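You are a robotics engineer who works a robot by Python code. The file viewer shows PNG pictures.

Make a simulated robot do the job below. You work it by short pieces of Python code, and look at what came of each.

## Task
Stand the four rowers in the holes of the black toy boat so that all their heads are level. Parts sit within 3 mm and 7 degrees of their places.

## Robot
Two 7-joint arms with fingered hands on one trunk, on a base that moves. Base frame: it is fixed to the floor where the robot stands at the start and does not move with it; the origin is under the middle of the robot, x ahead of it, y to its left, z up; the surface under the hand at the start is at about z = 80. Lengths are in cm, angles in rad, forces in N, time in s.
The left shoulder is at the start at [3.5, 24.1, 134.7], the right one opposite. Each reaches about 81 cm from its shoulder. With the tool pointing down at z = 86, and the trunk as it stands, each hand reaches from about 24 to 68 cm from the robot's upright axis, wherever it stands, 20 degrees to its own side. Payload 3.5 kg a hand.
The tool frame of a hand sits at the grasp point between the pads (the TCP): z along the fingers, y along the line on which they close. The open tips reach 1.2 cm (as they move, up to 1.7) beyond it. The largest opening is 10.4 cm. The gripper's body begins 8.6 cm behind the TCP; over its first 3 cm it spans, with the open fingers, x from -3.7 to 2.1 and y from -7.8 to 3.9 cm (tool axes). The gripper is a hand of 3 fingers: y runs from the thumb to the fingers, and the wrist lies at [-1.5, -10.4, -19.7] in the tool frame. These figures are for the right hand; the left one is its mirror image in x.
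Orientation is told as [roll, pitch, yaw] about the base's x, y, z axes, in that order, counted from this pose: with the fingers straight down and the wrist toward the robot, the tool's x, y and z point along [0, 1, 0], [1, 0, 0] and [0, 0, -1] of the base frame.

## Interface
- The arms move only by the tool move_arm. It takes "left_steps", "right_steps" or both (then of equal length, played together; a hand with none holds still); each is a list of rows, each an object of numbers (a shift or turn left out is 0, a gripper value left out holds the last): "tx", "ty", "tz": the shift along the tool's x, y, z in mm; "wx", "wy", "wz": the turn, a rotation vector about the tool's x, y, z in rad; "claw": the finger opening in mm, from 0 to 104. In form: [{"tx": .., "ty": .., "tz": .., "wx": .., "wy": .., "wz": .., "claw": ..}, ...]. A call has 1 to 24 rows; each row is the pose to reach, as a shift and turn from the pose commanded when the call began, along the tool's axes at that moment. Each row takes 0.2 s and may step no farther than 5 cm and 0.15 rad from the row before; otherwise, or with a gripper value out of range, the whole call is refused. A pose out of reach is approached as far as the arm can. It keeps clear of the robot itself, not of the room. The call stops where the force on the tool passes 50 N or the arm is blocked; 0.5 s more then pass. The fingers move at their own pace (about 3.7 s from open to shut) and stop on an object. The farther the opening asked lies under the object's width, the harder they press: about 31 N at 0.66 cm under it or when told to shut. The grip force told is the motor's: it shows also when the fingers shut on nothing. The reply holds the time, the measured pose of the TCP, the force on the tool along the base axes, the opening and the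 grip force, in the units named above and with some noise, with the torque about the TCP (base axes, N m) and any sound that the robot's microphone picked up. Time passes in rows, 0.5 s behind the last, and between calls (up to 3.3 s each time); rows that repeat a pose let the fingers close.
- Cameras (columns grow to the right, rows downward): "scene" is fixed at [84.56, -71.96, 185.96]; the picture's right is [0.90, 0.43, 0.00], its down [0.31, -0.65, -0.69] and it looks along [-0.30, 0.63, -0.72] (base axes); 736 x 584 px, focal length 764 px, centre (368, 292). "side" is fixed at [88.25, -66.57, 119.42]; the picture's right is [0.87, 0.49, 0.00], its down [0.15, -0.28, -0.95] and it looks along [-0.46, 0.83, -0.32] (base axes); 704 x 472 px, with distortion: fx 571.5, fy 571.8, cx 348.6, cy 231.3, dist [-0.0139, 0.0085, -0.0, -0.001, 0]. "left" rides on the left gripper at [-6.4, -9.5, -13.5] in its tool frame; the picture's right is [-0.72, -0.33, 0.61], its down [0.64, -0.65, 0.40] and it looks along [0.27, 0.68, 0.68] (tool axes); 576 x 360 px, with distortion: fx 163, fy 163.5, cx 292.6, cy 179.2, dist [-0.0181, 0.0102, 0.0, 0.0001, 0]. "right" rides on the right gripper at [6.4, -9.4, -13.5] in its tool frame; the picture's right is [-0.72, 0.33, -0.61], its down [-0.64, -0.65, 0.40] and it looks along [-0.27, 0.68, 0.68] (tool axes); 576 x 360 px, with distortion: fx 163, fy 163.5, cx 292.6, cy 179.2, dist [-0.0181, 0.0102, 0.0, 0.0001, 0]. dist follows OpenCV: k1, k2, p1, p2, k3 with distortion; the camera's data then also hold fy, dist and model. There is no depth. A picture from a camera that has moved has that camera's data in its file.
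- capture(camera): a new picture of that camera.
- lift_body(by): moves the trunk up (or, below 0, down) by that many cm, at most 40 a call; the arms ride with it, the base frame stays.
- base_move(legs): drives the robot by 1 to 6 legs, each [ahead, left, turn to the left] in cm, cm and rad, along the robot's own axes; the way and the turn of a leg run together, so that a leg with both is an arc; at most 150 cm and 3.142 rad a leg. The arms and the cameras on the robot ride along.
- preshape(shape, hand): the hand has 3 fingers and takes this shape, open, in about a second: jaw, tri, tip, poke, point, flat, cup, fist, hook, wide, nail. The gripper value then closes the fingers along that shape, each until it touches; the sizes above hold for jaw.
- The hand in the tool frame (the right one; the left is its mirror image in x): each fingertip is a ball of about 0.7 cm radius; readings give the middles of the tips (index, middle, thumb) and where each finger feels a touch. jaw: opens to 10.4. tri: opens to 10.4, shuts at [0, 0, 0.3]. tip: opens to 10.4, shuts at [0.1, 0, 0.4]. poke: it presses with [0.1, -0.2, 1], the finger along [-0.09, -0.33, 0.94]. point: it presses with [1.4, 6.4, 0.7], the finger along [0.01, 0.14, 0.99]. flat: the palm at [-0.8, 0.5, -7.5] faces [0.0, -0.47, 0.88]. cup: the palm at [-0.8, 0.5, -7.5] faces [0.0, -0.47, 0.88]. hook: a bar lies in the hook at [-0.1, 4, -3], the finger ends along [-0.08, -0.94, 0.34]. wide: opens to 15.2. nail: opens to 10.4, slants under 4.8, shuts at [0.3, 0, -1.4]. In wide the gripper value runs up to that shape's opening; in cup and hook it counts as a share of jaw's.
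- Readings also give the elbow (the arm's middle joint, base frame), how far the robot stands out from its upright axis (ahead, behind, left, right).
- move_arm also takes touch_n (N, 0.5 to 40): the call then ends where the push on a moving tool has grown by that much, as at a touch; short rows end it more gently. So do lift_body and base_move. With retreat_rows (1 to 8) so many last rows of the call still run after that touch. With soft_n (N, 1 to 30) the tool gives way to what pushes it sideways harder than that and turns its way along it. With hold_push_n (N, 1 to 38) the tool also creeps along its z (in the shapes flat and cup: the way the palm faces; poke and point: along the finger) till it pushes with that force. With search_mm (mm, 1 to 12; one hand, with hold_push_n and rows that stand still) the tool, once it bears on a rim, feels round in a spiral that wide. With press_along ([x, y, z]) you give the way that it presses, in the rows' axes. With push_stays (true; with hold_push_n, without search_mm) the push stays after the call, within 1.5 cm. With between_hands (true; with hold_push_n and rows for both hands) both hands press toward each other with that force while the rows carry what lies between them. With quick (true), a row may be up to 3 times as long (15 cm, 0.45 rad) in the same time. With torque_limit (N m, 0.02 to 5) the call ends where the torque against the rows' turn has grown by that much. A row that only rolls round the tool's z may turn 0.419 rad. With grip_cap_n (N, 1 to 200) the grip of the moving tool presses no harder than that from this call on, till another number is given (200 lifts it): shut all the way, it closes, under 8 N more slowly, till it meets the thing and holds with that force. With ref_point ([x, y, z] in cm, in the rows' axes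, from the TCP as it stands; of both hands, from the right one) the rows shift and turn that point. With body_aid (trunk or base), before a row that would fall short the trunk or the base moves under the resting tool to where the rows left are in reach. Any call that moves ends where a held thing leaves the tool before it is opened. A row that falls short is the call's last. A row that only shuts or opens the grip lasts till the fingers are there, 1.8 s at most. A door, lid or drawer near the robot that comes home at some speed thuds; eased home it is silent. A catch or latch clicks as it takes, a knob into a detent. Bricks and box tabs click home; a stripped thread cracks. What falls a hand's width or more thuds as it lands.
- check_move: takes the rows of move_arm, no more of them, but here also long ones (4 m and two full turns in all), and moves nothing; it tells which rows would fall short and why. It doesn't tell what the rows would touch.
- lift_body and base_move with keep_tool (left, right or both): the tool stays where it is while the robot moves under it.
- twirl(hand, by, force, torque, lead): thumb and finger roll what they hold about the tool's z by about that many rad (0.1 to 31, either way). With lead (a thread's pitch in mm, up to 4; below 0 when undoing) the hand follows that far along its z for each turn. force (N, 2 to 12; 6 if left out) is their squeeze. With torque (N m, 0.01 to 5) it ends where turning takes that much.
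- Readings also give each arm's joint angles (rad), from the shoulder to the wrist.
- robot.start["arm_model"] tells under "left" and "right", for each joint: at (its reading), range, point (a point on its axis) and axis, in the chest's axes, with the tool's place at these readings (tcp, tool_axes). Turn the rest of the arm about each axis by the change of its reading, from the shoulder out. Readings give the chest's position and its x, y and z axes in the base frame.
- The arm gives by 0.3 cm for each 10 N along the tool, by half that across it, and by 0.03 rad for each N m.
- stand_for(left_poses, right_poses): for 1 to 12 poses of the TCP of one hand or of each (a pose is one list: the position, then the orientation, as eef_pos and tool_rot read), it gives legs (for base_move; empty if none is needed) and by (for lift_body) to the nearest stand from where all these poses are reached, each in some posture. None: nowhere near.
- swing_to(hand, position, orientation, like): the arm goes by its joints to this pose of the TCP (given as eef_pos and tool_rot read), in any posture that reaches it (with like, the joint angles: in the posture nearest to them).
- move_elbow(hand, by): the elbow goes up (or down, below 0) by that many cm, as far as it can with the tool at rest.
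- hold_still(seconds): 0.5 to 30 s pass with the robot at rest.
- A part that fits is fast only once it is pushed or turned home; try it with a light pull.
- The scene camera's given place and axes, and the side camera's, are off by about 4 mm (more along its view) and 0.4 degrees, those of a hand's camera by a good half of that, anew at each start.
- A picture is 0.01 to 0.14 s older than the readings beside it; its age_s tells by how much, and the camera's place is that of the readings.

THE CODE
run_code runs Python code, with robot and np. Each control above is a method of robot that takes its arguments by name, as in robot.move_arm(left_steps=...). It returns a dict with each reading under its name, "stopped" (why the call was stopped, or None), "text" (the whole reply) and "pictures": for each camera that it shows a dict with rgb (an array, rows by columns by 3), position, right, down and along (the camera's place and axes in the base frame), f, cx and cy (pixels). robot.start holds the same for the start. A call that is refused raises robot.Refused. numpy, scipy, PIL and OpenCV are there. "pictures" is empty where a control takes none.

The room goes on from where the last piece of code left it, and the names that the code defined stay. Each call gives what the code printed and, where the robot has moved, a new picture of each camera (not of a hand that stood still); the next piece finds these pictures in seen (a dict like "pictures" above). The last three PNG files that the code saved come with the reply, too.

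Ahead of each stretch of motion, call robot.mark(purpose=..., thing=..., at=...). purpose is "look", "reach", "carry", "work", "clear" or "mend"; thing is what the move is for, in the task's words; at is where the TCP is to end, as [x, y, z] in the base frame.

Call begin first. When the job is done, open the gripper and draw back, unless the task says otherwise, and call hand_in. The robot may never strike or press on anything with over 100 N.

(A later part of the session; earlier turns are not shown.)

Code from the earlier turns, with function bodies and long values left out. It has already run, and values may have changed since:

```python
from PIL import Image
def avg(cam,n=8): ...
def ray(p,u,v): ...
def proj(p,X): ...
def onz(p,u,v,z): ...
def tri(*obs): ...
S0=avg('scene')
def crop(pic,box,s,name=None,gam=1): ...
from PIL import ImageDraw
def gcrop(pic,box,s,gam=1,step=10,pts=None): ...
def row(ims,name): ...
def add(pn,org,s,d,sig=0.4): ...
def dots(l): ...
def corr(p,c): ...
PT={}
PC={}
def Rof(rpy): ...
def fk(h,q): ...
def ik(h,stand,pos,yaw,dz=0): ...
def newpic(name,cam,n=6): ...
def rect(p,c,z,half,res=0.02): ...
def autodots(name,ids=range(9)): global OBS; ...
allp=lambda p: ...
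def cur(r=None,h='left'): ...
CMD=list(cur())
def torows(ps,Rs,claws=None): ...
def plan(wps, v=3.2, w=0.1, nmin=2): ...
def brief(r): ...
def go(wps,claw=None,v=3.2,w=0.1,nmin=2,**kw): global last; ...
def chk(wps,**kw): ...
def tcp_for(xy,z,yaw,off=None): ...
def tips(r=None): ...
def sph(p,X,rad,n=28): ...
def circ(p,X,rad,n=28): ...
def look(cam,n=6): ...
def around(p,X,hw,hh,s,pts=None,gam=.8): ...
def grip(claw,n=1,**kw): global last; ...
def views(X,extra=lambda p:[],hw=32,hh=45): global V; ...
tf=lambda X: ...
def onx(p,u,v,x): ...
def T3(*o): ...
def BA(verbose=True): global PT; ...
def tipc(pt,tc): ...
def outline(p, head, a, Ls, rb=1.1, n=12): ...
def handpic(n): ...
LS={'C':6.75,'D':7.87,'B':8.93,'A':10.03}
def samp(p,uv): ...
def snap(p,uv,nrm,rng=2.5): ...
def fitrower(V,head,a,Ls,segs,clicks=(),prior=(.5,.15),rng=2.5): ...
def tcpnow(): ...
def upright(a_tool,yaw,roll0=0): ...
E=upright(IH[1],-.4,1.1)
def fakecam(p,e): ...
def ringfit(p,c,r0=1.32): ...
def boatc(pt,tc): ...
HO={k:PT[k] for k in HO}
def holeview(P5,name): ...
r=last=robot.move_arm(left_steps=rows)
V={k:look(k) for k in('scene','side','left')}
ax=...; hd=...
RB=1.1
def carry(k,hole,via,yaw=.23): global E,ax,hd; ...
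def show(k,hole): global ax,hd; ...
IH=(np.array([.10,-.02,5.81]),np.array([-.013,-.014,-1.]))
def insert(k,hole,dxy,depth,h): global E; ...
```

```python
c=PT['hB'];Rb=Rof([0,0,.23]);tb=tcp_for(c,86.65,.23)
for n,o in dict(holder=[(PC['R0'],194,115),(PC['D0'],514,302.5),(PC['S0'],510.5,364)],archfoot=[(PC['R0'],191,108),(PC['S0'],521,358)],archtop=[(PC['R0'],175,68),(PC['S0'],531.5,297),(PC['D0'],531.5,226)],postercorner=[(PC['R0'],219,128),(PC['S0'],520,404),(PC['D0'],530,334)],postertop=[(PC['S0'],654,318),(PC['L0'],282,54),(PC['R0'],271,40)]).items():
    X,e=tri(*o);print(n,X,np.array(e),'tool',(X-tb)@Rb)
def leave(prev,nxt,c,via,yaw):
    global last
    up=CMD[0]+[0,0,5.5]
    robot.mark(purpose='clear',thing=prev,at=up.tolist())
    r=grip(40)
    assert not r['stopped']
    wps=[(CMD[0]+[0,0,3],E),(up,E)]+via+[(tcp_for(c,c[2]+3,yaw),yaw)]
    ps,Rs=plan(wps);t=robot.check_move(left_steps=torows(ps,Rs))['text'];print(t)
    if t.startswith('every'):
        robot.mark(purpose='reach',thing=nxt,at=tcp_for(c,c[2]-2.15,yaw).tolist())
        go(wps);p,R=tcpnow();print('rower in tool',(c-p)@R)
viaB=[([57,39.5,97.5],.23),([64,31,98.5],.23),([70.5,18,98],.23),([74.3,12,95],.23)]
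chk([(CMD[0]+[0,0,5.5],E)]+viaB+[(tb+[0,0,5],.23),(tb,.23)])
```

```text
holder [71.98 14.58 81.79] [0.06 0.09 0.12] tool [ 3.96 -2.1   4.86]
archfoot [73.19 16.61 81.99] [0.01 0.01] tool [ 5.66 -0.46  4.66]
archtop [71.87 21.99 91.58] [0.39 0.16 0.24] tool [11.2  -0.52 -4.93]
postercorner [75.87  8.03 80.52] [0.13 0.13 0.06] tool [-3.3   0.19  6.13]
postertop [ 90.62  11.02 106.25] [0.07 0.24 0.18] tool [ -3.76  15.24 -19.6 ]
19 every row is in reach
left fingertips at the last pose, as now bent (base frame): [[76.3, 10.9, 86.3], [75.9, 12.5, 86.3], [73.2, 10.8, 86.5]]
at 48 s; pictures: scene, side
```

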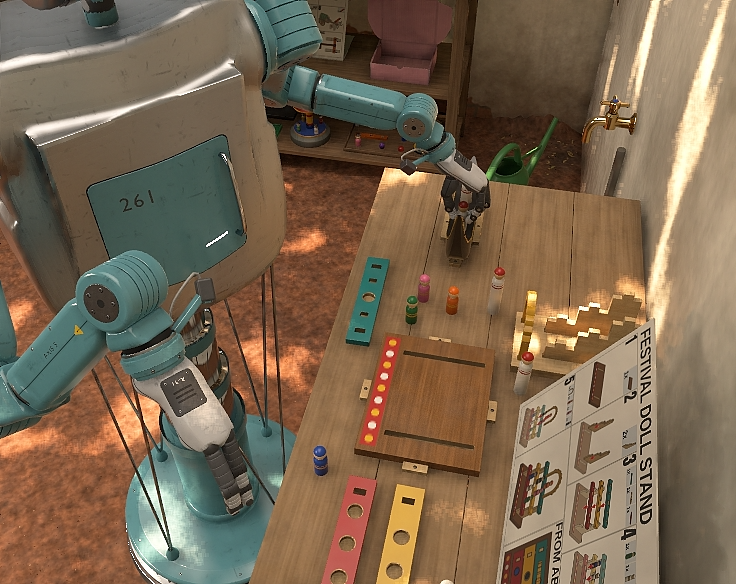

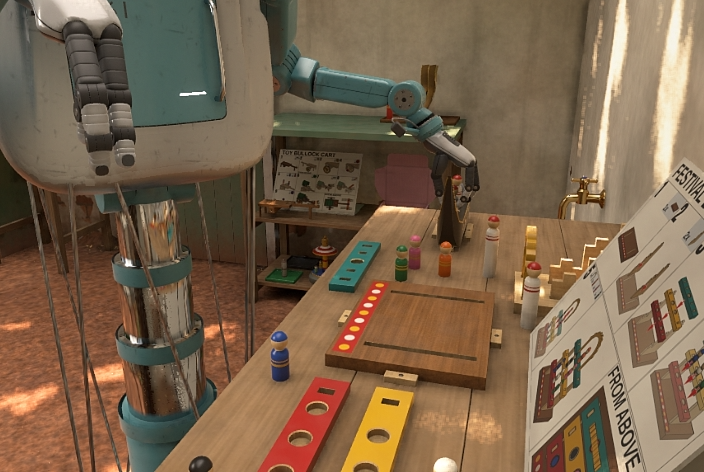

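```python
def leave(prev,nxt,c,k,via,yaw):
    up=CMD[0]+[0,0,5.5]
    robot.mark(purpose='clear',thing=prev,at=up.tolist())
    r=grip(40)
    assert not r['stopped'] and r['left_finger_gap']>3.5
    t=tcp_for(c,c[2]-2.25,yaw)
    wps=[(CMD[0]+[0,0,3],E),(up,E)]+via+[(t+[0,0,6],yaw),(t+[0,0,3],yaw),(t,yaw)]
    ps,Rs=plan(wps,v=2.8);tx=robot.check_move(left_steps=torows(ps,Rs))['text'];print(tx)
    if tx.startswith('every'):
        robot.mark(purpose='reach',thing=nxt,at=t.tolist())
        go(wps,v=2.8);p,R=tcpnow();print('rower in tool',(c-p)@R)
        views(c+[0,0,-2],lambda p:[outline(p,c,[0,0,1],LS[k],RB)],hw=40,hh=55)
leave('second-shortest rower','second-longest rower',c,'B',viaB,.23)
```

```text
stopped: None {'left_eef_pos': [53.08, 40.55, 88.82], 'left_tool_rot': [-0.02, 0.012, 0.231], 'left_wrist_force': [-0.8, 0.5, -0.2], 'left_mean force': [0.11, -0.01, 0.21], 'left_torque': [0.01, -0.01, -0.01], 'left_finger_gap': 4.06, 'left_finger_force': 0.0, 'left_fingertips': [[-0.78, 2.72, 0.44], [1.06, 2.67, 0.41], [0.01, -2.84, 0.23]], 'left_joint angles': [-0.82, 0.195, 0.892, 1.923, 0.75, -0.799, 0.019], 'left_elbow': [16.27, 32.13, 114.4]} chest [17.57, -4.84, 134.9] ['left_mean force: [0.11, -0.01, 0.21]', 'right_mean force: [-0.27, -0.04, -0.28]', "left joints allow a turn about the tool's z of: [3.491, -4.363]"]
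every row is in reach
left fingertips at the last pose, as now bent (base frame): [[77.7, 11.1, 86.3], [77.3, 12.9, 86.2], [72.2, 10.5, 86.3]]
stopped: None {'left_eef_pos': [74.97, 11.31, 86.58], 'left_tool_rot': [-0.002, 0.003, 0.231], 'left_wrist_force': [0.9, -0.1, -0.3], 'left_torque': [-0.02, 0.02, 0.0], 'left_finger_gap': 4.06, 'left_finger_force': 0.0, 'left_fingertips': [[-0.78, 2.72, 0.44], [1.06, 2.67, 0.41], [0.01, -2.84, 0.23]], 'left_joint angles': [0.082, 0.353, 0.026, 1.609, -0.089, -1.178, 0.791], 'left_elbow': [39.34, 22.7, 106.83]} chest [17.58, -4.84, 134.9] ["left joints allow a turn about the tool's z of: [2.269, -1.92]"]
tcp read [74.97 11.31 86.58] cam [74.8  11.13 86.58] cmd [74.93 11.2  86.56]
rower in tool [ 0.1   0.07 -2.23]
box [485, 310, 565, 420] scale 9
box [492, 227, 572, 337] scale 9
box [256, 153, 336, 263] scale 9
at 54 s; pictures: scene, left, side, a.png, b.png
```

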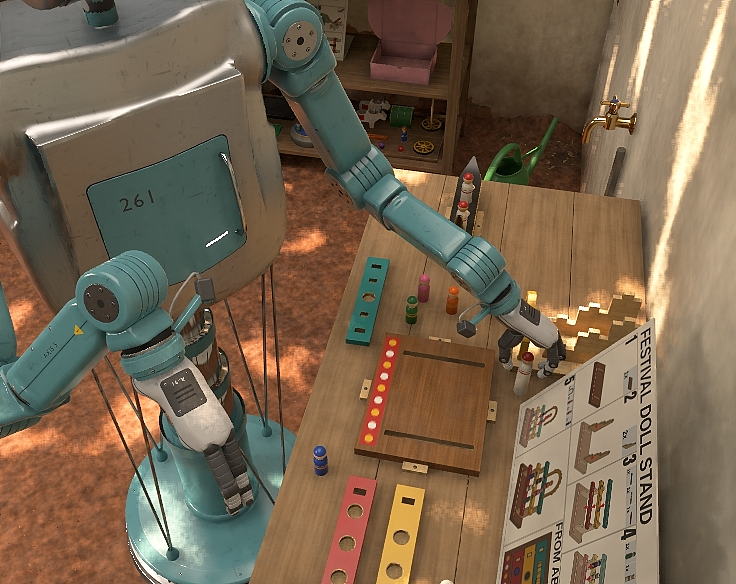

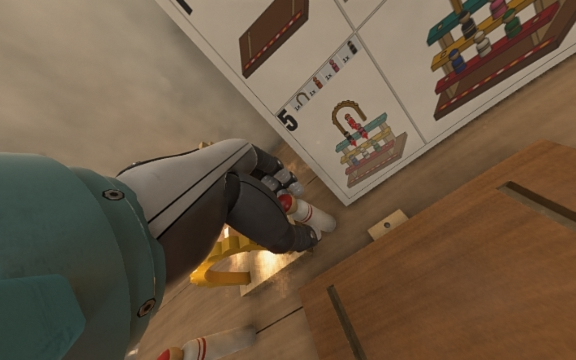

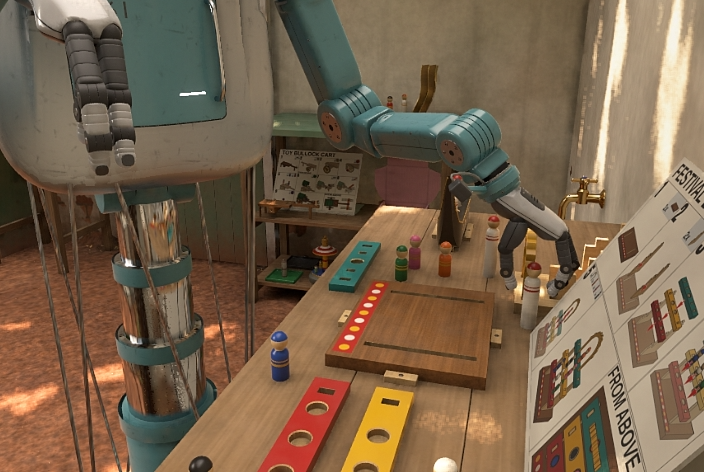

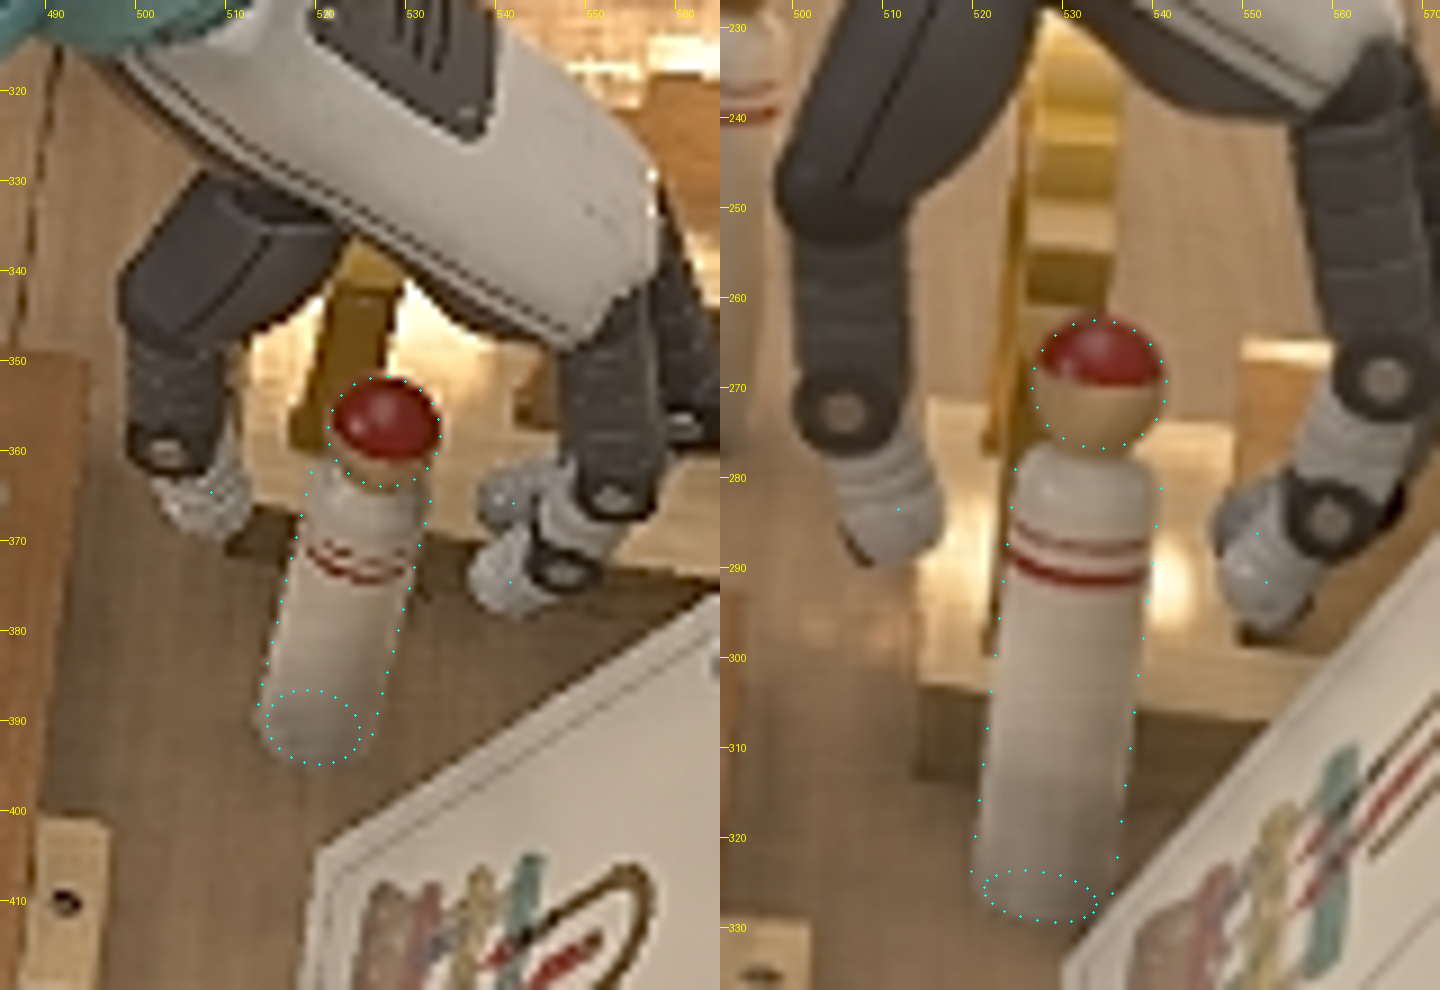

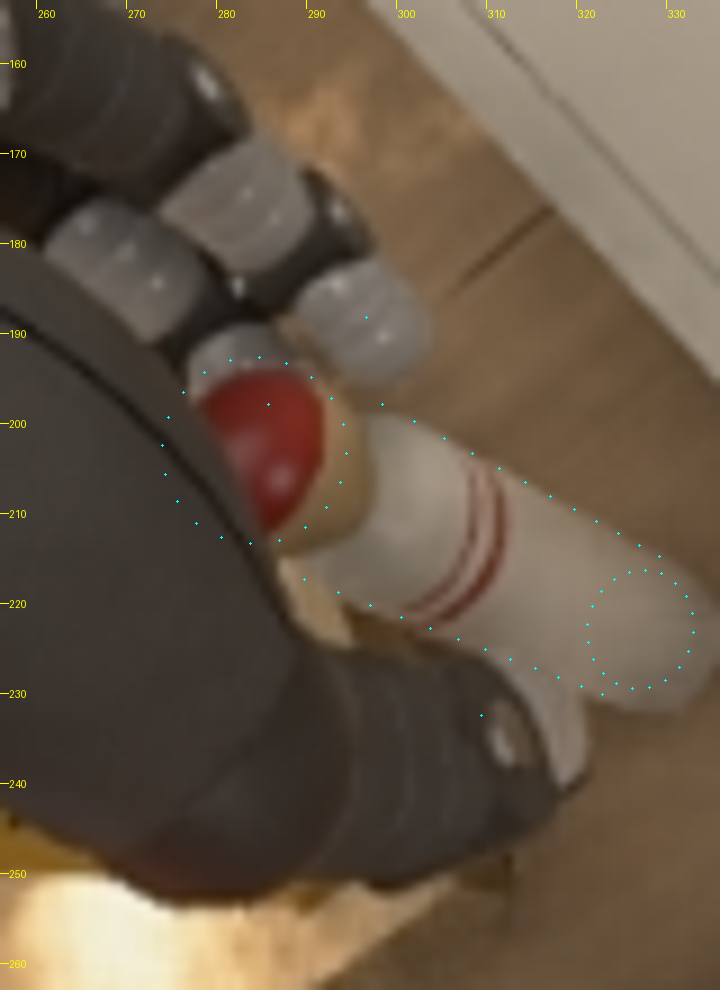

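```python
def take(k,name,hole,yaw,lift):
    global V,hd,ax
    r=grip(0,n=2,grip_cap_n=7)
    ok=not r['stopped'] and all(t is not None for t in r.get('left_touch',[None])) and r['left_finger_force']>3
    if ok:
        robot.mark(purpose='carry',thing=name,at=[*map(float,HO[hole][:2]),88.9])
        go([(CMD[0]+[0,0,2],yaw),(CMD[0]+lift,yaw)],v=1.8)
    p,R=tcpnow();hd=p+R@[0,-.1,-2.2];ax=R@[0,0,-1.]
    views(hd-ax*4,lambda p:[outline(p,hd,ax,LS[k],RB)],hw=40,hh=55)
take('B','second-longest rower','H4',.23,[0,0,6])
```

```text
stopped: None {'left_eef_pos': [74.95, 11.19, 86.58], 'left_tool_rot': [-0.002, 0.003, 0.231], 'left_wrist_force': [-0.4, 0.0, 0.5], 'left_mean force': [0.16, 0.21, 0.18], 'left_torque': [-0.02, 0.01, 0.02], 'left_finger_gap': 1.25, 'left_finger_force': 6.2, 'left_fingertips': [[-0.61, 0.46, 0.28], [1.09, 1.36, 0.4], [-0.15, -1.54, 0.25]], 'left_touch': [[-0.15, 0.22, 0.31], [1.06, 0.89, 0.4], [0.21, -1.07, 0.33]], 'left_joint angles': [0.08, 0.353, 0.026, 1.611, -0.087, -1.18, 0.791], 'left_elbow': [39.34, 22.7, 106.83]} chest [17.57, -4.84, 134.9] ['left_mean force: [0.16, 0.21, 0.18]', 'left_touch: [[-0.15, 0.22, 0.31], [1.06, 0.89, 0.4], [0.21, -1.07, 0.33]]', 'right_mean force: [0.09, 0.05, 0.0]', "left joints allow a turn about the tool's z of: [2.269, -1.92]"]
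stopped: stopped in row 5 (left hand): the held thing left the tool; the commanded pose is now the measured one {'left_eef_pos': [74.84, 11.11, 91.61], 'left_tool_rot': [-0.002, 0.001, 0.231], 'left_wrist_force': [0.4, -0.1, 0.0], 'left_torque': [-0.01, -0.04, 0.0], 'left_finger_gap': 0.25, 'left_finger_force': 0.0, 'left_fingertips': [[-0.56, 0.52, 0.45], [1.11, 0.8, 0.38], [0.03, -1.19, 0.21]], 'left_joint angles': [0.086, 0.394, 0.042, 1.772, -0.037, -1.346, 0.766], 'left_elbow': [39.89, 23.87, 107.38]} chest [17.56, -4.84, 134.91] ["left joints allow a turn about the tool's z of: [2.618, -2.269]", 'stopped in row 5 (left hand): the held thing left the tool; the commanded pose is now the measured one']
tcp read [74.84 11.11 91.61] cam [74.87 11.27 91.75] cmd [74.84 11.11 91.61]
box [487, 299, 567, 409] scale 9
box [493, 207, 573, 317] scale 9
box [269, 159, 349, 269] scale 9
at 58 s; pictures: scene, left, side, a.png, b.png
```

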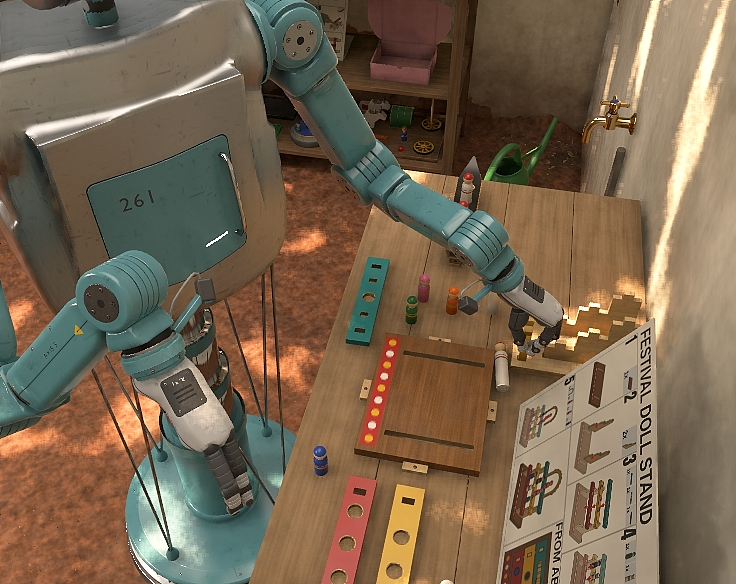

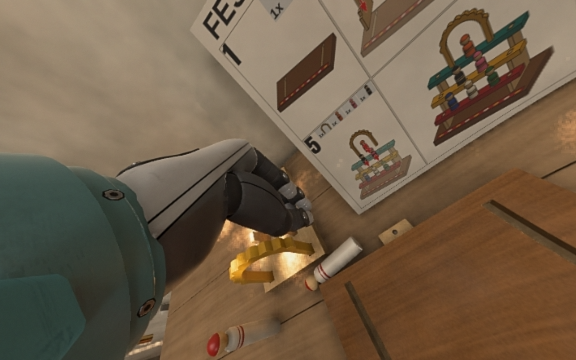

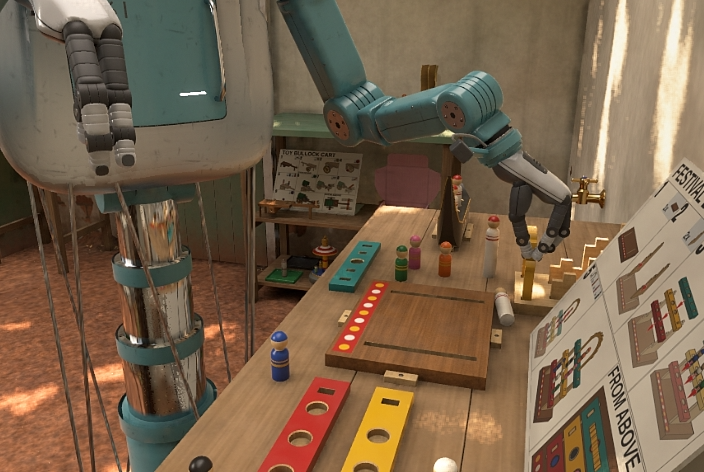

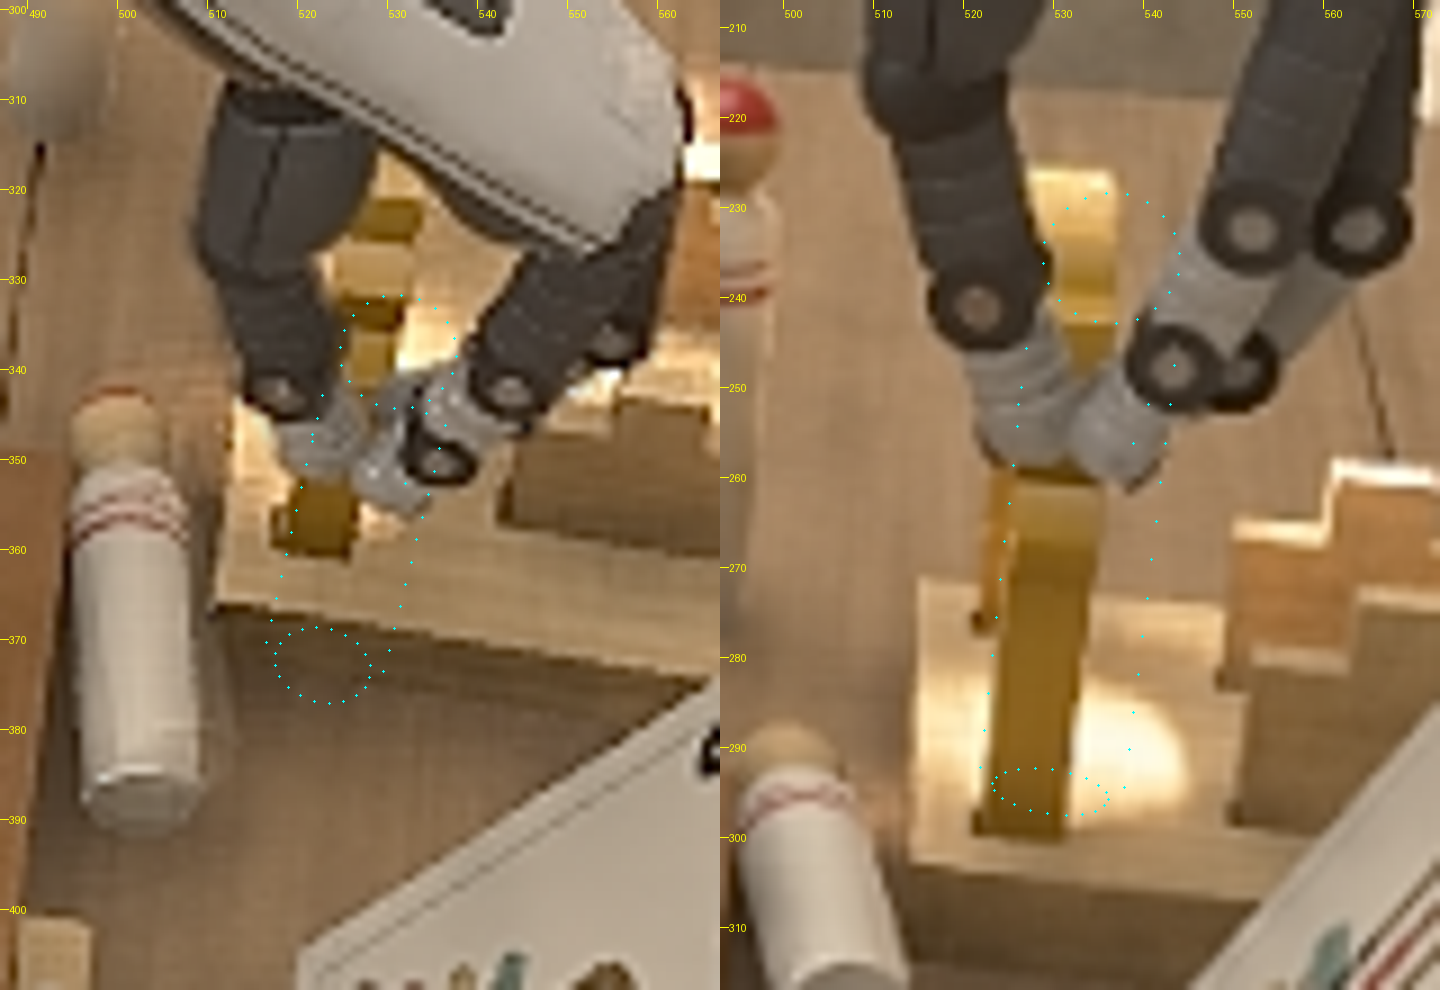

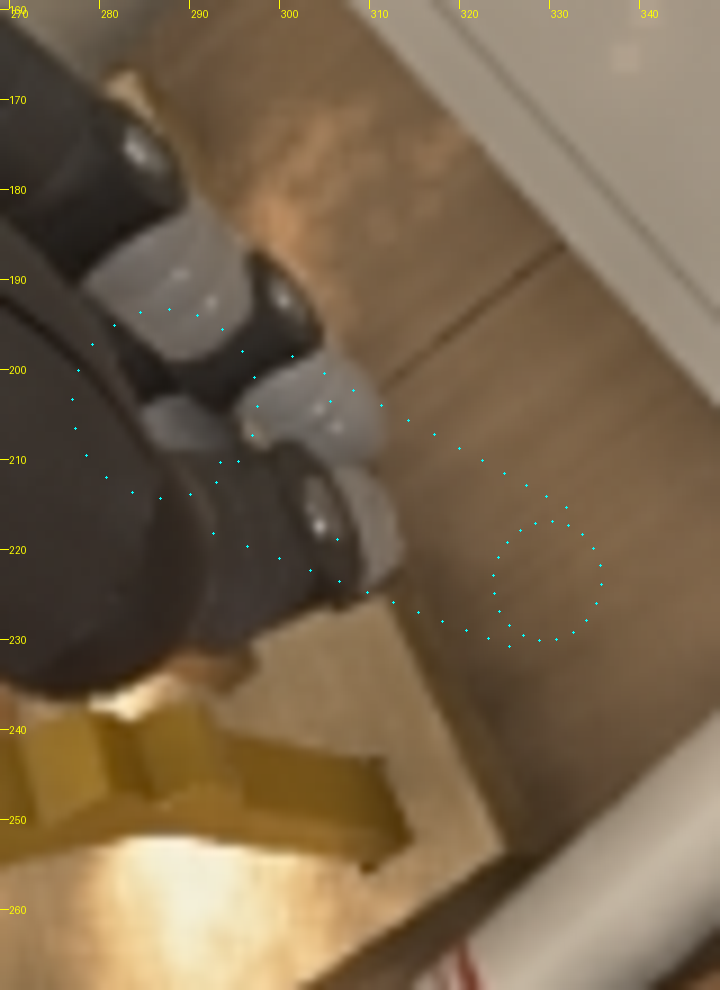

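```python
L7=handpic('L7');S7=look('scene');D7=look('side')
gcrop(L7,(290,195,420,310),9,.7,pts=allp(L7)).save('a.png')
row([gcrop(S7,(475,325,545,430),9,.7),gcrop(D7,(475,260,545,365),9,.7)],'b.png')
d=np.abs(S7['f32']-S0['f32']).max(2);Image.fromarray(np.uint8(np.clip(d*4,0,255))).crop((330,150,700,584)).resize((925,1085)).save('c.png')
```

```text
tcp by camera [74.88 11.27 91.77] cmd [74.84 11.11 91.61]
at 58 s; pictures: a.png, b.png, c.png
```

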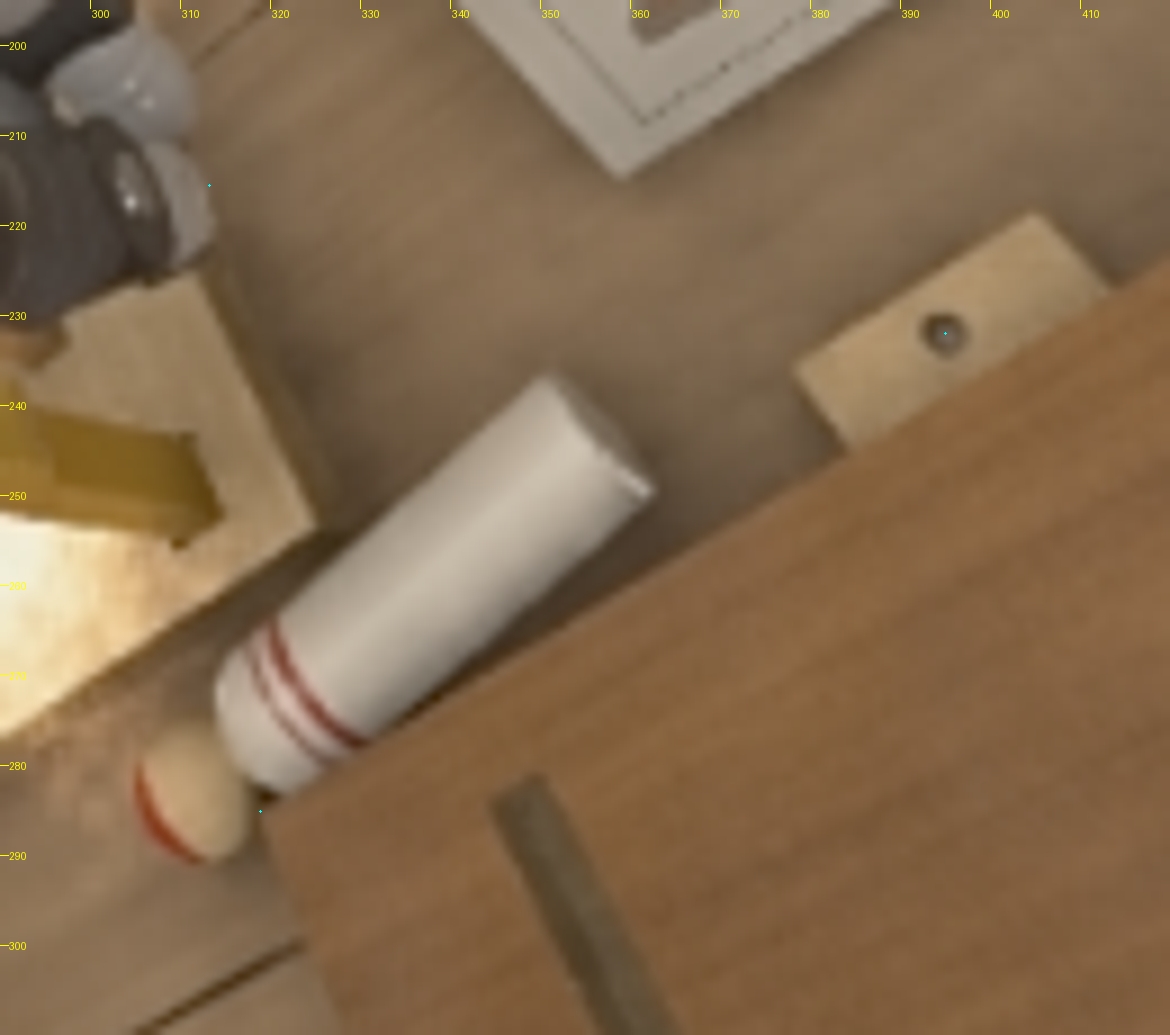

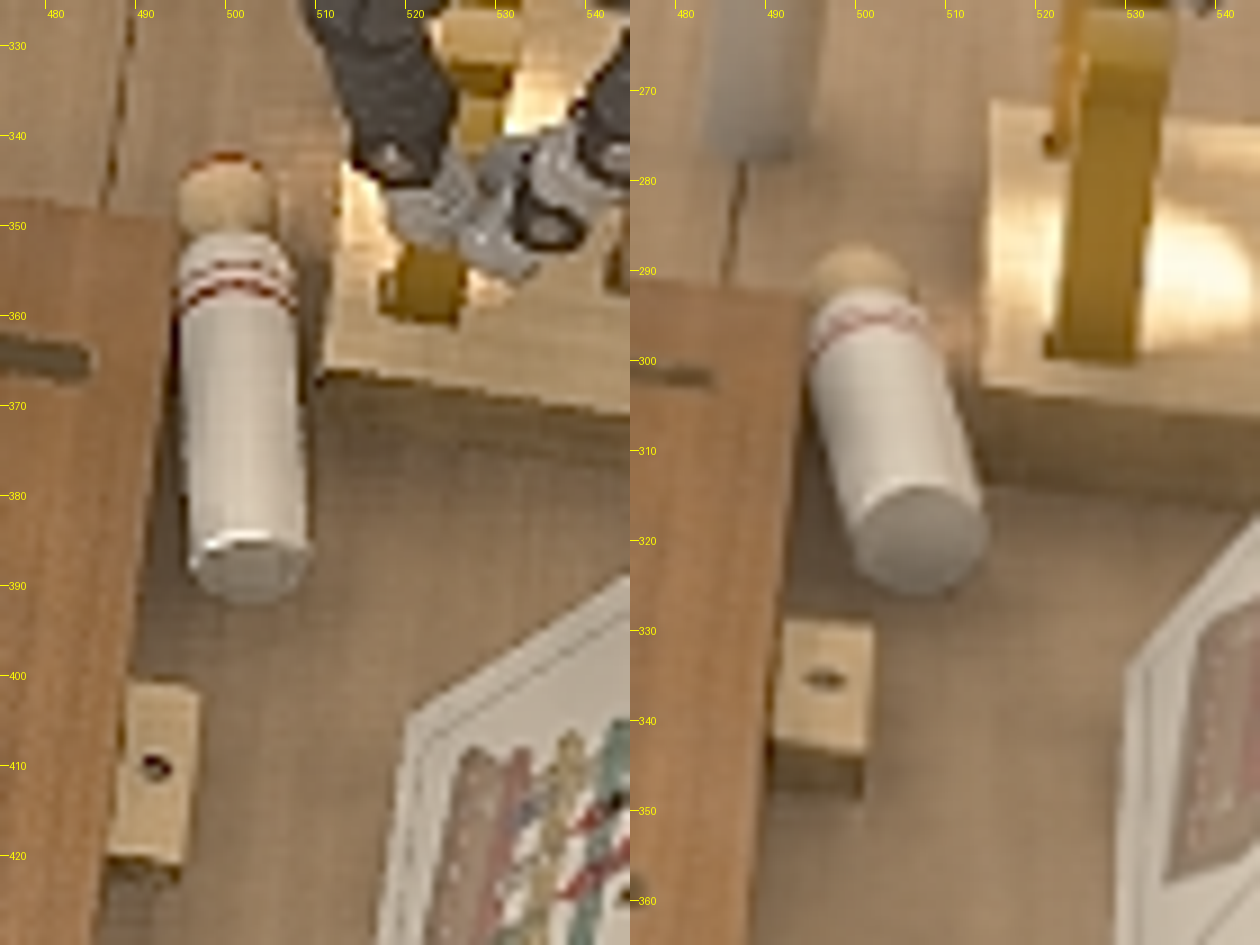

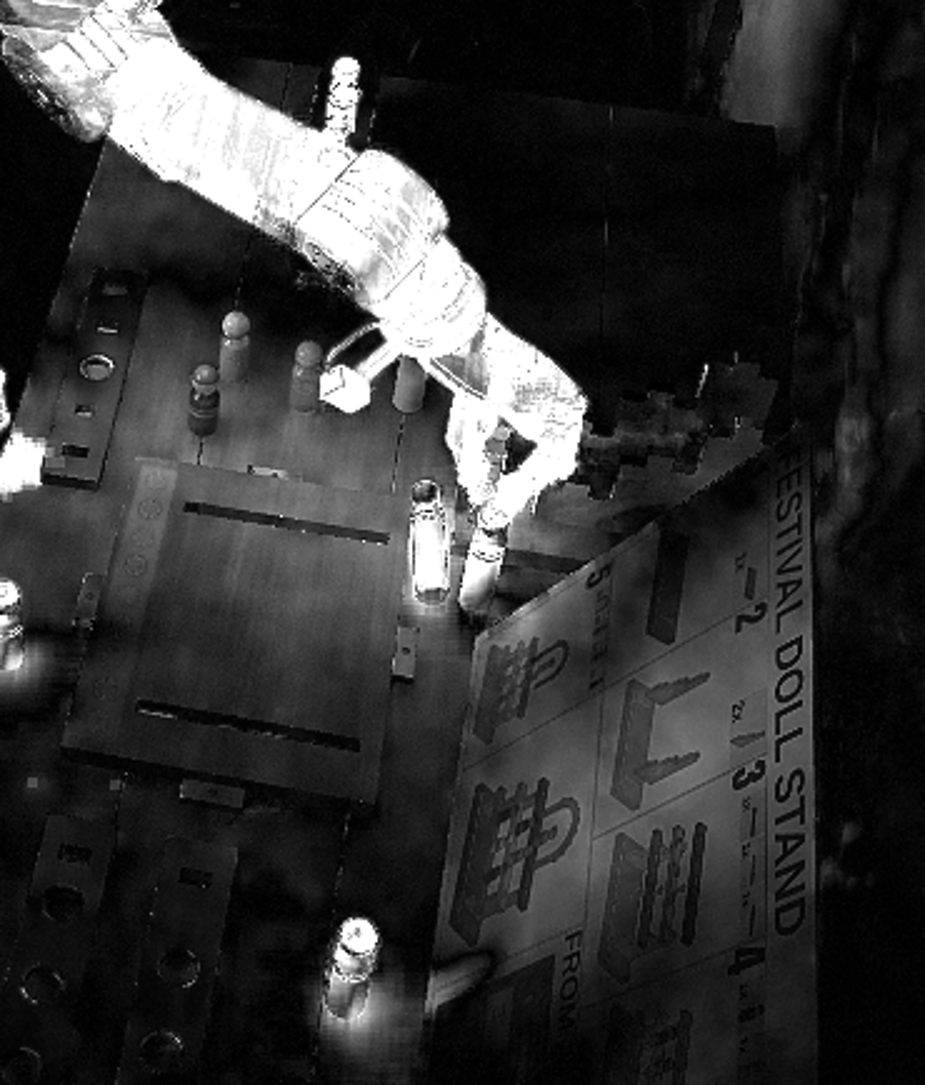

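```python
hL=lambda x,y:(L7,290+x/9,195+y/9);hS=lambda x,y:(S7,475+x/9,325+y/9);hD=lambda x,y:(D7,475+(x-630)/9,260+y/9)
G={}
for n,o in dict(head=[hL(192,792),hS(227,200),hD(857,293)],base=[hL(601,432),hS(248,567),hD(921,538)],holder=[hL(316,524),hS(320,368),hD(983,383)],cfr=[hL(264,814),hS(176,217),hD(809,293)],poster=[hL(622,180),hS(405,716),hD(1127,667)],cleat=[hL(792,370),hS(200,686),hD(873,623)],archfoot=[hL(180,540),hS(390,317),hD(1058,357)],archfoot2=[hL(223,517),hS(459,323),hD(1137,361)]).items():
    X,e=tri(*o);G[n]=X;print(n,X,np.array(e))
aB=G['head']-G['base'];print(np.linalg.norm(aB));aB[2]=0;aB/=np.linalg.norm(aB);nB=np.array([aB[1],-aB[0],0]);print(aB,'yaw',np.arctan2(nB[1],nB[0]))
G['cnr']=PT['cnr'];G['postertop']=np.array([90.62,11.02,106.25]);G['A']=PT['hA'];G['archtop']=np.array([71.87,21.99,91.58])
for n,X in G.items():d=X-G['base'];print(n,'s,t,z',np.array([d@aB,d@nB,X[2]]))
# arch outline in its own plane
nT=np.array([.974,.228,0]);uT=np.array([-.228,.974,0])
U,Z=np.meshgrid(np.arange(-3,16,.025),np.arange(95,80,-.025));W=G['archfoot']*[1,1,0]+U[...,None]*uT+Z[...,None]*np.array([0,0,1])
ims=[]
for p in(L7,PC['R0']):
    im=Image.fromarray(np.uint8(samp(p,proj(p,W.reshape(-1,3))).reshape(U.shape+(3,))));d=ImageDraw.Draw(im)
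    for u in range(-2,16,2):d.text(((u+3)*40,0),'|%d'%u,fill='cyan')
    for z in range(82,95,2):d.text((0,(95-z)*40-5),'-%d'%z,fill='cyan')
    ims.append(im)
row(ims,'a.png')
```

```text
head [69.01 18.09 81.27] [0.03 0.04 0.01]
base [72.23  9.75 81.03] [0.01 0.04 0.04]
holder [72.08 14.41 81.77] [0.08 0.07 0.01]
cfr [68.43 16.67 81.76] [0.07 0.13 0.08]
poster [75.91  8.08 80.49] [0.02 0.04 0.04]
cleat [72.25  6.84 80.87] [0.01 0.02 0.02]
archfoot [72.74 17.14 81.14] [0.27 0.38 0.13]
archfoot2 [73.69 16.94 81.19] [0.89 0.41 0.53]
8.9372350000295
[-0.36  0.93  0.  ] yaw 0.36905759954108686
head s,t,z [ 8.93  0.   81.27]
base s,t,z [ 0.    0.   81.03]
holder s,t,z [ 4.4   1.54 81.77]
cfr s,t,z [ 7.82 -1.05 81.76]
poster s,t,z [-2.89  2.82 80.49]
cleat s,t,z [-2.73 -1.04 80.87]
archfoot s,t,z [ 6.7   3.14 81.14]
archfoot2 s,t,z [ 6.17  3.95 81.19]
cnr s,t,z [-16.82  -4.5   81.68]
postertop s,t,z [ -5.45  17.6  106.25]
A s,t,z [18.87 -0.69 89.94]
archtop s,t,z [11.54  4.07 91.58]
at 58 s; pictures: a.png
```

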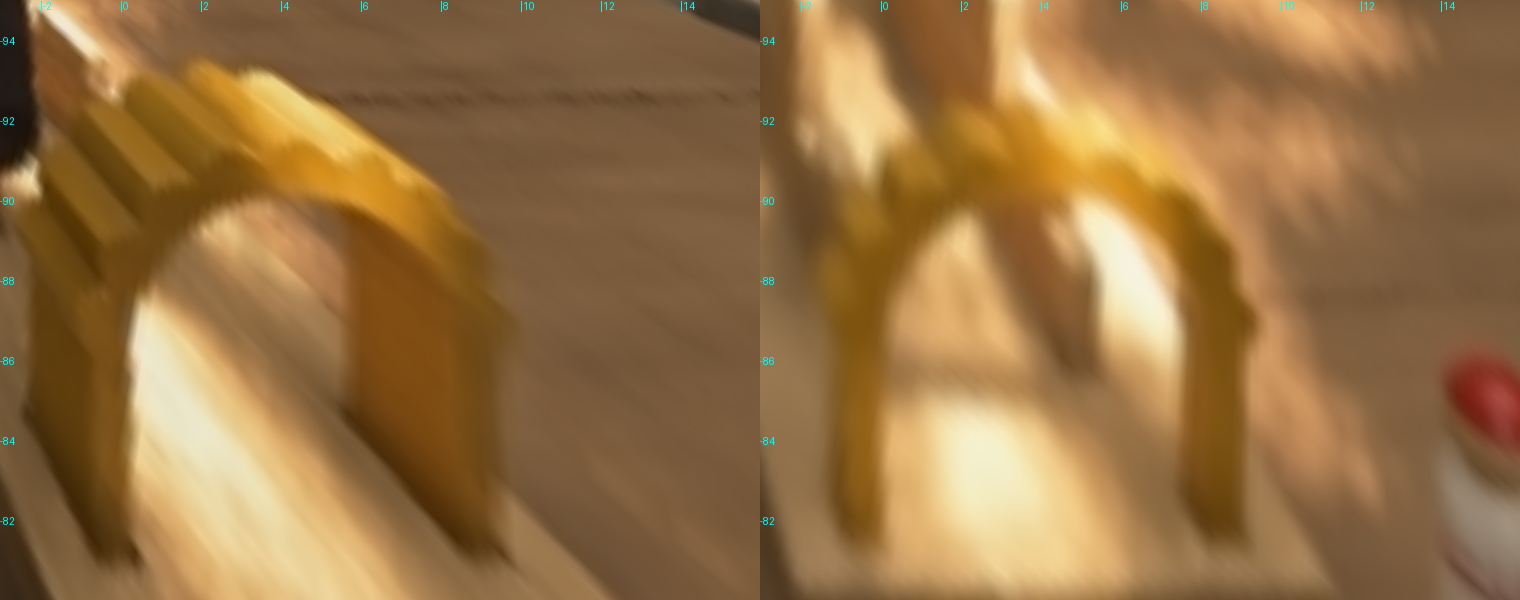

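```python
EB=[0,.19,.40];RBk=Rof(EB);B0=G['base']*[1,1,0]
stz=lambda s,t,z:B0+s*aB+t*nB+[0,0,z]
inv=lambda X:np.array([(X-B0)@aB,(X-B0)@nB,X[2]])
TH=np.array([0,-2.07,.28])
tcpT=lambda t,z:stz(1.45,t,z)-RBk@TH
robot.mark(purpose='mend',thing='second-longest rower, which slipped out',at=tcpT(-1.1,81.8).tolist())
wps=[(tcpT(-1.38,85.5),EB),(tcpT(-1.38,83.3),EB)];chk(wps)
r=go(wps,claw=26,v=1.8)
p,R=tcpnow();print([inv(p+R@np.array(t)) for t in r['left_fingertips']])
hB=G['base']+aB*LS['B']
views(stz(2,0,82),lambda p:[outline(p,hB,aB,LS['B'],RB)],hw=40,hh=55)
```

```text
6 every row is in reach
left fingertips at the last pose, as now bent (base frame): [[72.8, 11.1, 82.7], [72.2, 12.6, 82.7], [71.5, 11.2, 83.0]]
stopped: None {'left_eef_pos': [72.33, 11.46, 83.21], 'left_tool_rot': [-0.002, 0.193, 0.397], 'left_wrist_force': [-0.7, -0.3, -1.4], 'left_torque': [0.01, 0.0, 0.03], 'left_finger_gap': 2.59, 'left_finger_force': 0.1, 'left_fingertips': [[-0.48, 1.97, 0.42], [1.08, 2.02, 0.4], [0.08, -2.08, 0.24]], 'left_joint angles': [0.122, 0.304, 0.068, 1.499, -0.04, -1.293, 0.853], 'left_elbow': [39.62, 20.96, 106.43]} chest [17.57, -4.84, 134.91] ["left joints allow a turn about the tool's z of: [1.92, -1.396]"]
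tcp read [72.33 11.46 83.21] cam [72.19 11.51 83.26] cmd [72.34 11.42 83.18]
[array([ 1.18,  2.51, 82.45]), array([ 2.74,  2.51, 82.45]), array([ 1.63, -1.45, 83.4 ])]
box [462, 320, 542, 430] scale 9
box [465, 252, 545, 362] scale 9
box [265, 161, 345, 271] scale 9
at 60 s; pictures: scene, left, side, a.png, b.png
```

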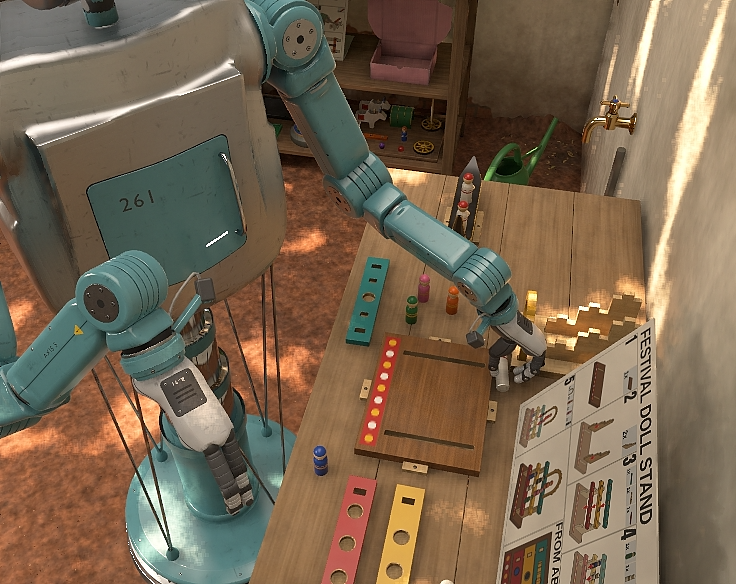

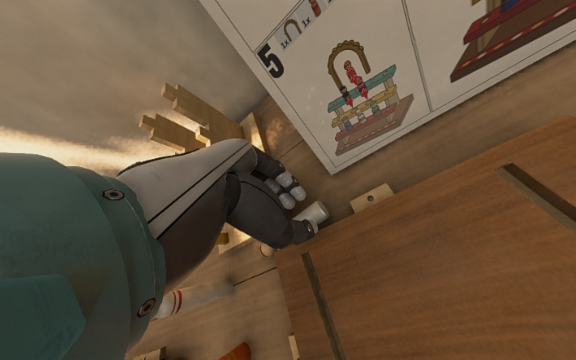

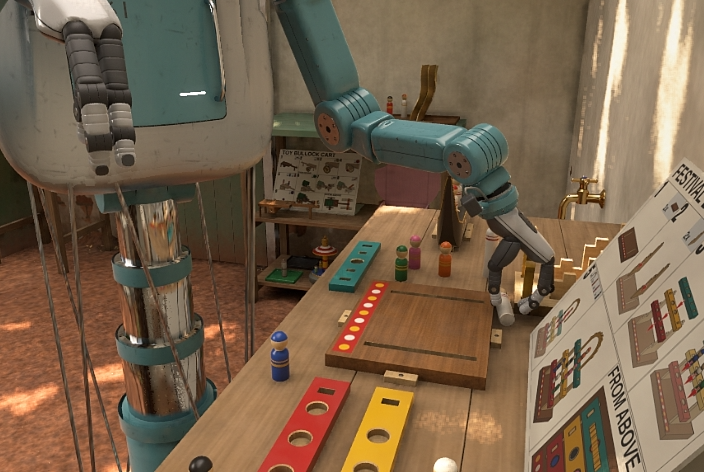

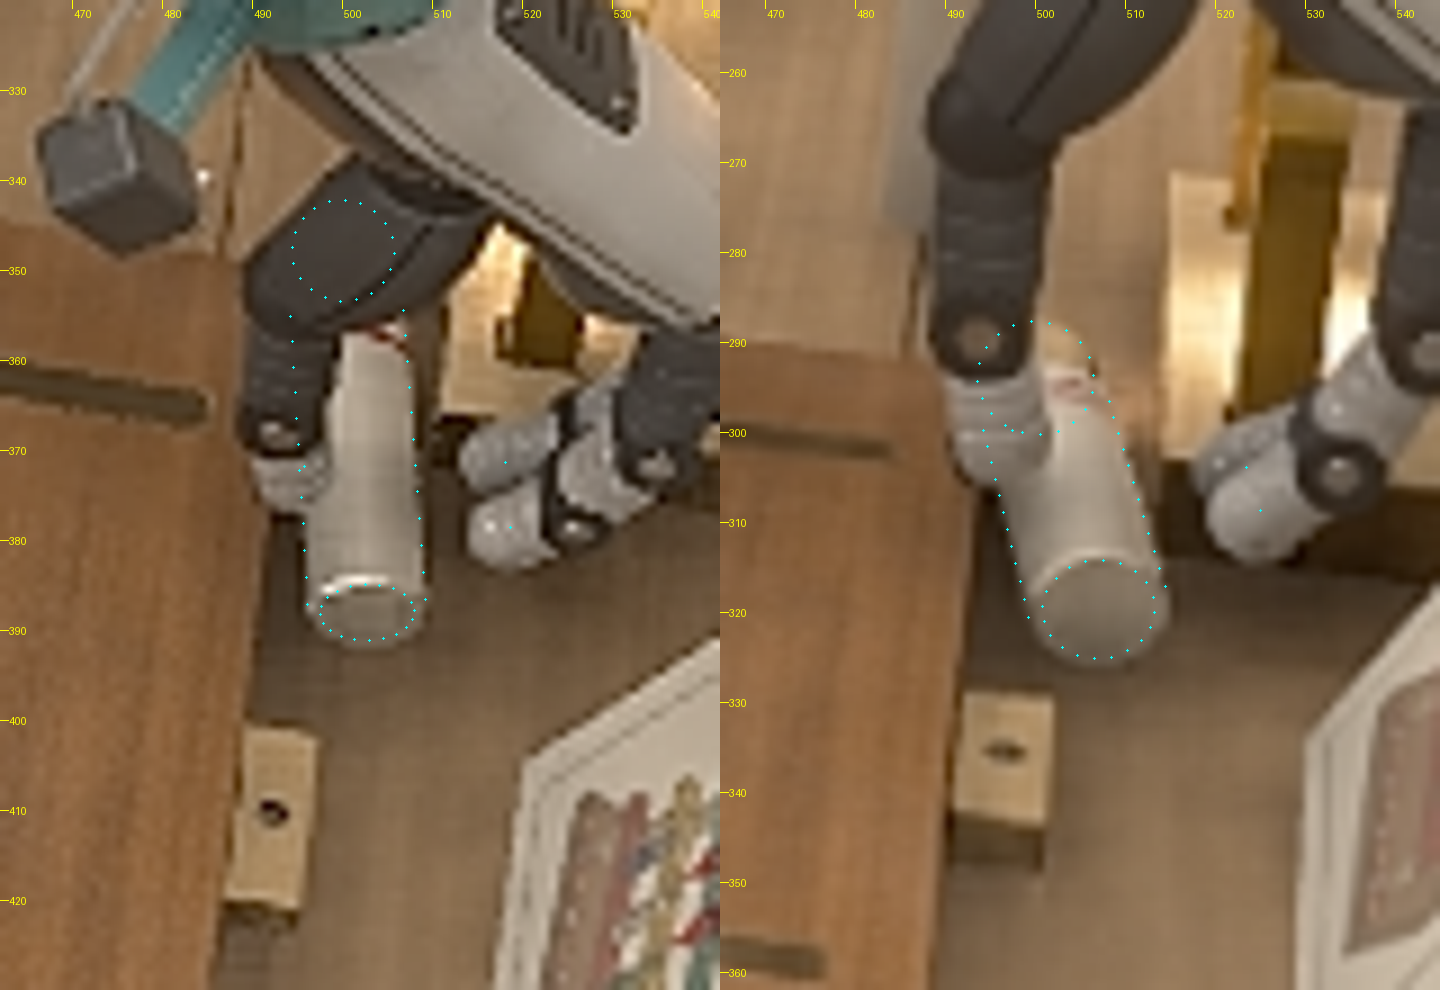

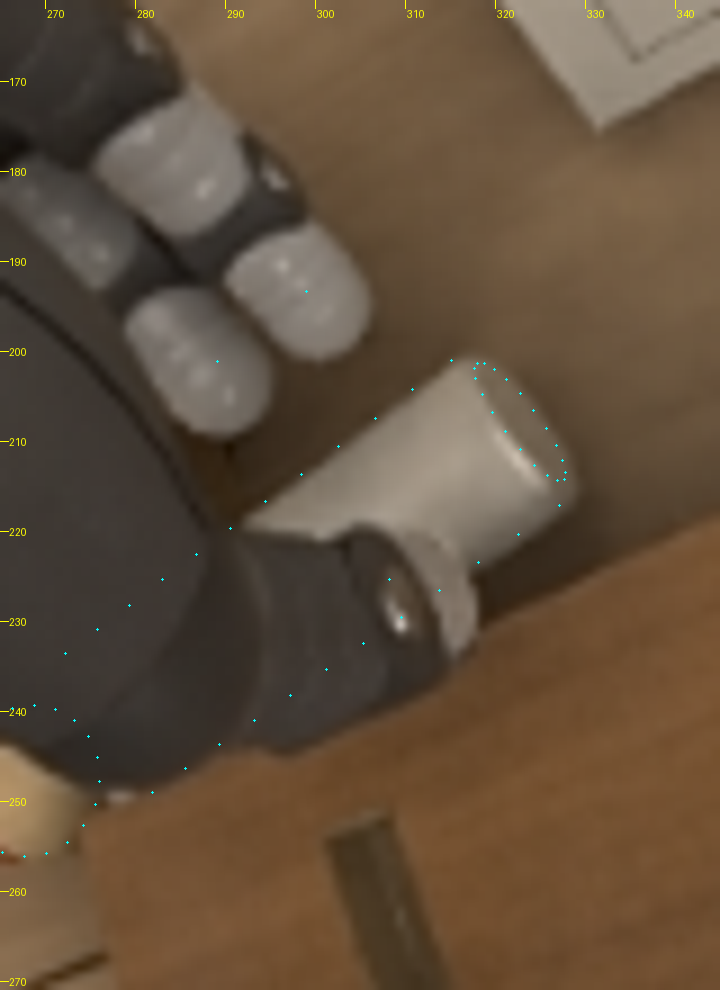

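```python
tcpT=lambda t,z:stz(1.3,t,z)-RBk@TH
ps=[tcpT(*a) for a in[(-1.33,82.8),(-1.3,82.35),(-1.0,82.32),(-.68,82.32),(-.68,82.32),(-.92,82.1),(-1.03,81.85)]]
r=last=robot.move_arm(left_steps=torows(ps,[RBk]*len(ps)),touch_n=3);brief(r)
CMD[:]=[ps[-1],RBk] if not r['stopped'] else cur()
p,R=tcpnow();print([inv(p+R@np.array(t)) for t in r['left_fingertips']])
views(stz(2,0,82),lambda p:[outline(p,hB,aB,LS['B'],RB)],hw=40,hh=45)
```

```text
stopped: None {'left_eef_pos': [72.79, 11.44, 81.8], 'left_tool_rot': [-0.002, 0.191, 0.397], 'left_wrist_force': [-0.3, -0.2, 0.5], 'left_torque': [0.0, 0.01, 0.0], 'left_finger_gap': 2.59, 'left_finger_force': 0.0, 'left_fingertips': [[-0.48, 1.97, 0.42], [1.08, 2.02, 0.4], [0.08, -2.08, 0.24]], 'left_touch': [None, None, [0.07, -2.56, 0.58]], 'left_joint angles': [0.14, 0.298, 0.063, 1.429, -0.047, -1.239, 0.857], 'left_elbow': [40.19, 20.56, 106.13]} chest [17.57, -4.83, 134.91] ['left_touch: [-, -, [0.07, -2.56, 0.58]]', "left joints allow a turn about the tool's z of: [1.745, -1.396]"]
tcp read [72.79 11.44 81.8 ] cam [72.64 11.39 81.87] cmd [72.73 11.41 81.73]
[array([ 0.94,  2.91, 81.05]), array([ 2.51,  2.92, 81.06]), array([ 1.39, -1.05, 82.  ])]
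box [462, 330, 542, 420] scale 9
box [465, 262, 545, 352] scale 9
box [258, 175, 338, 265] scale 9
at 61 s; pictures: scene, left, side, a.png, b.png
```

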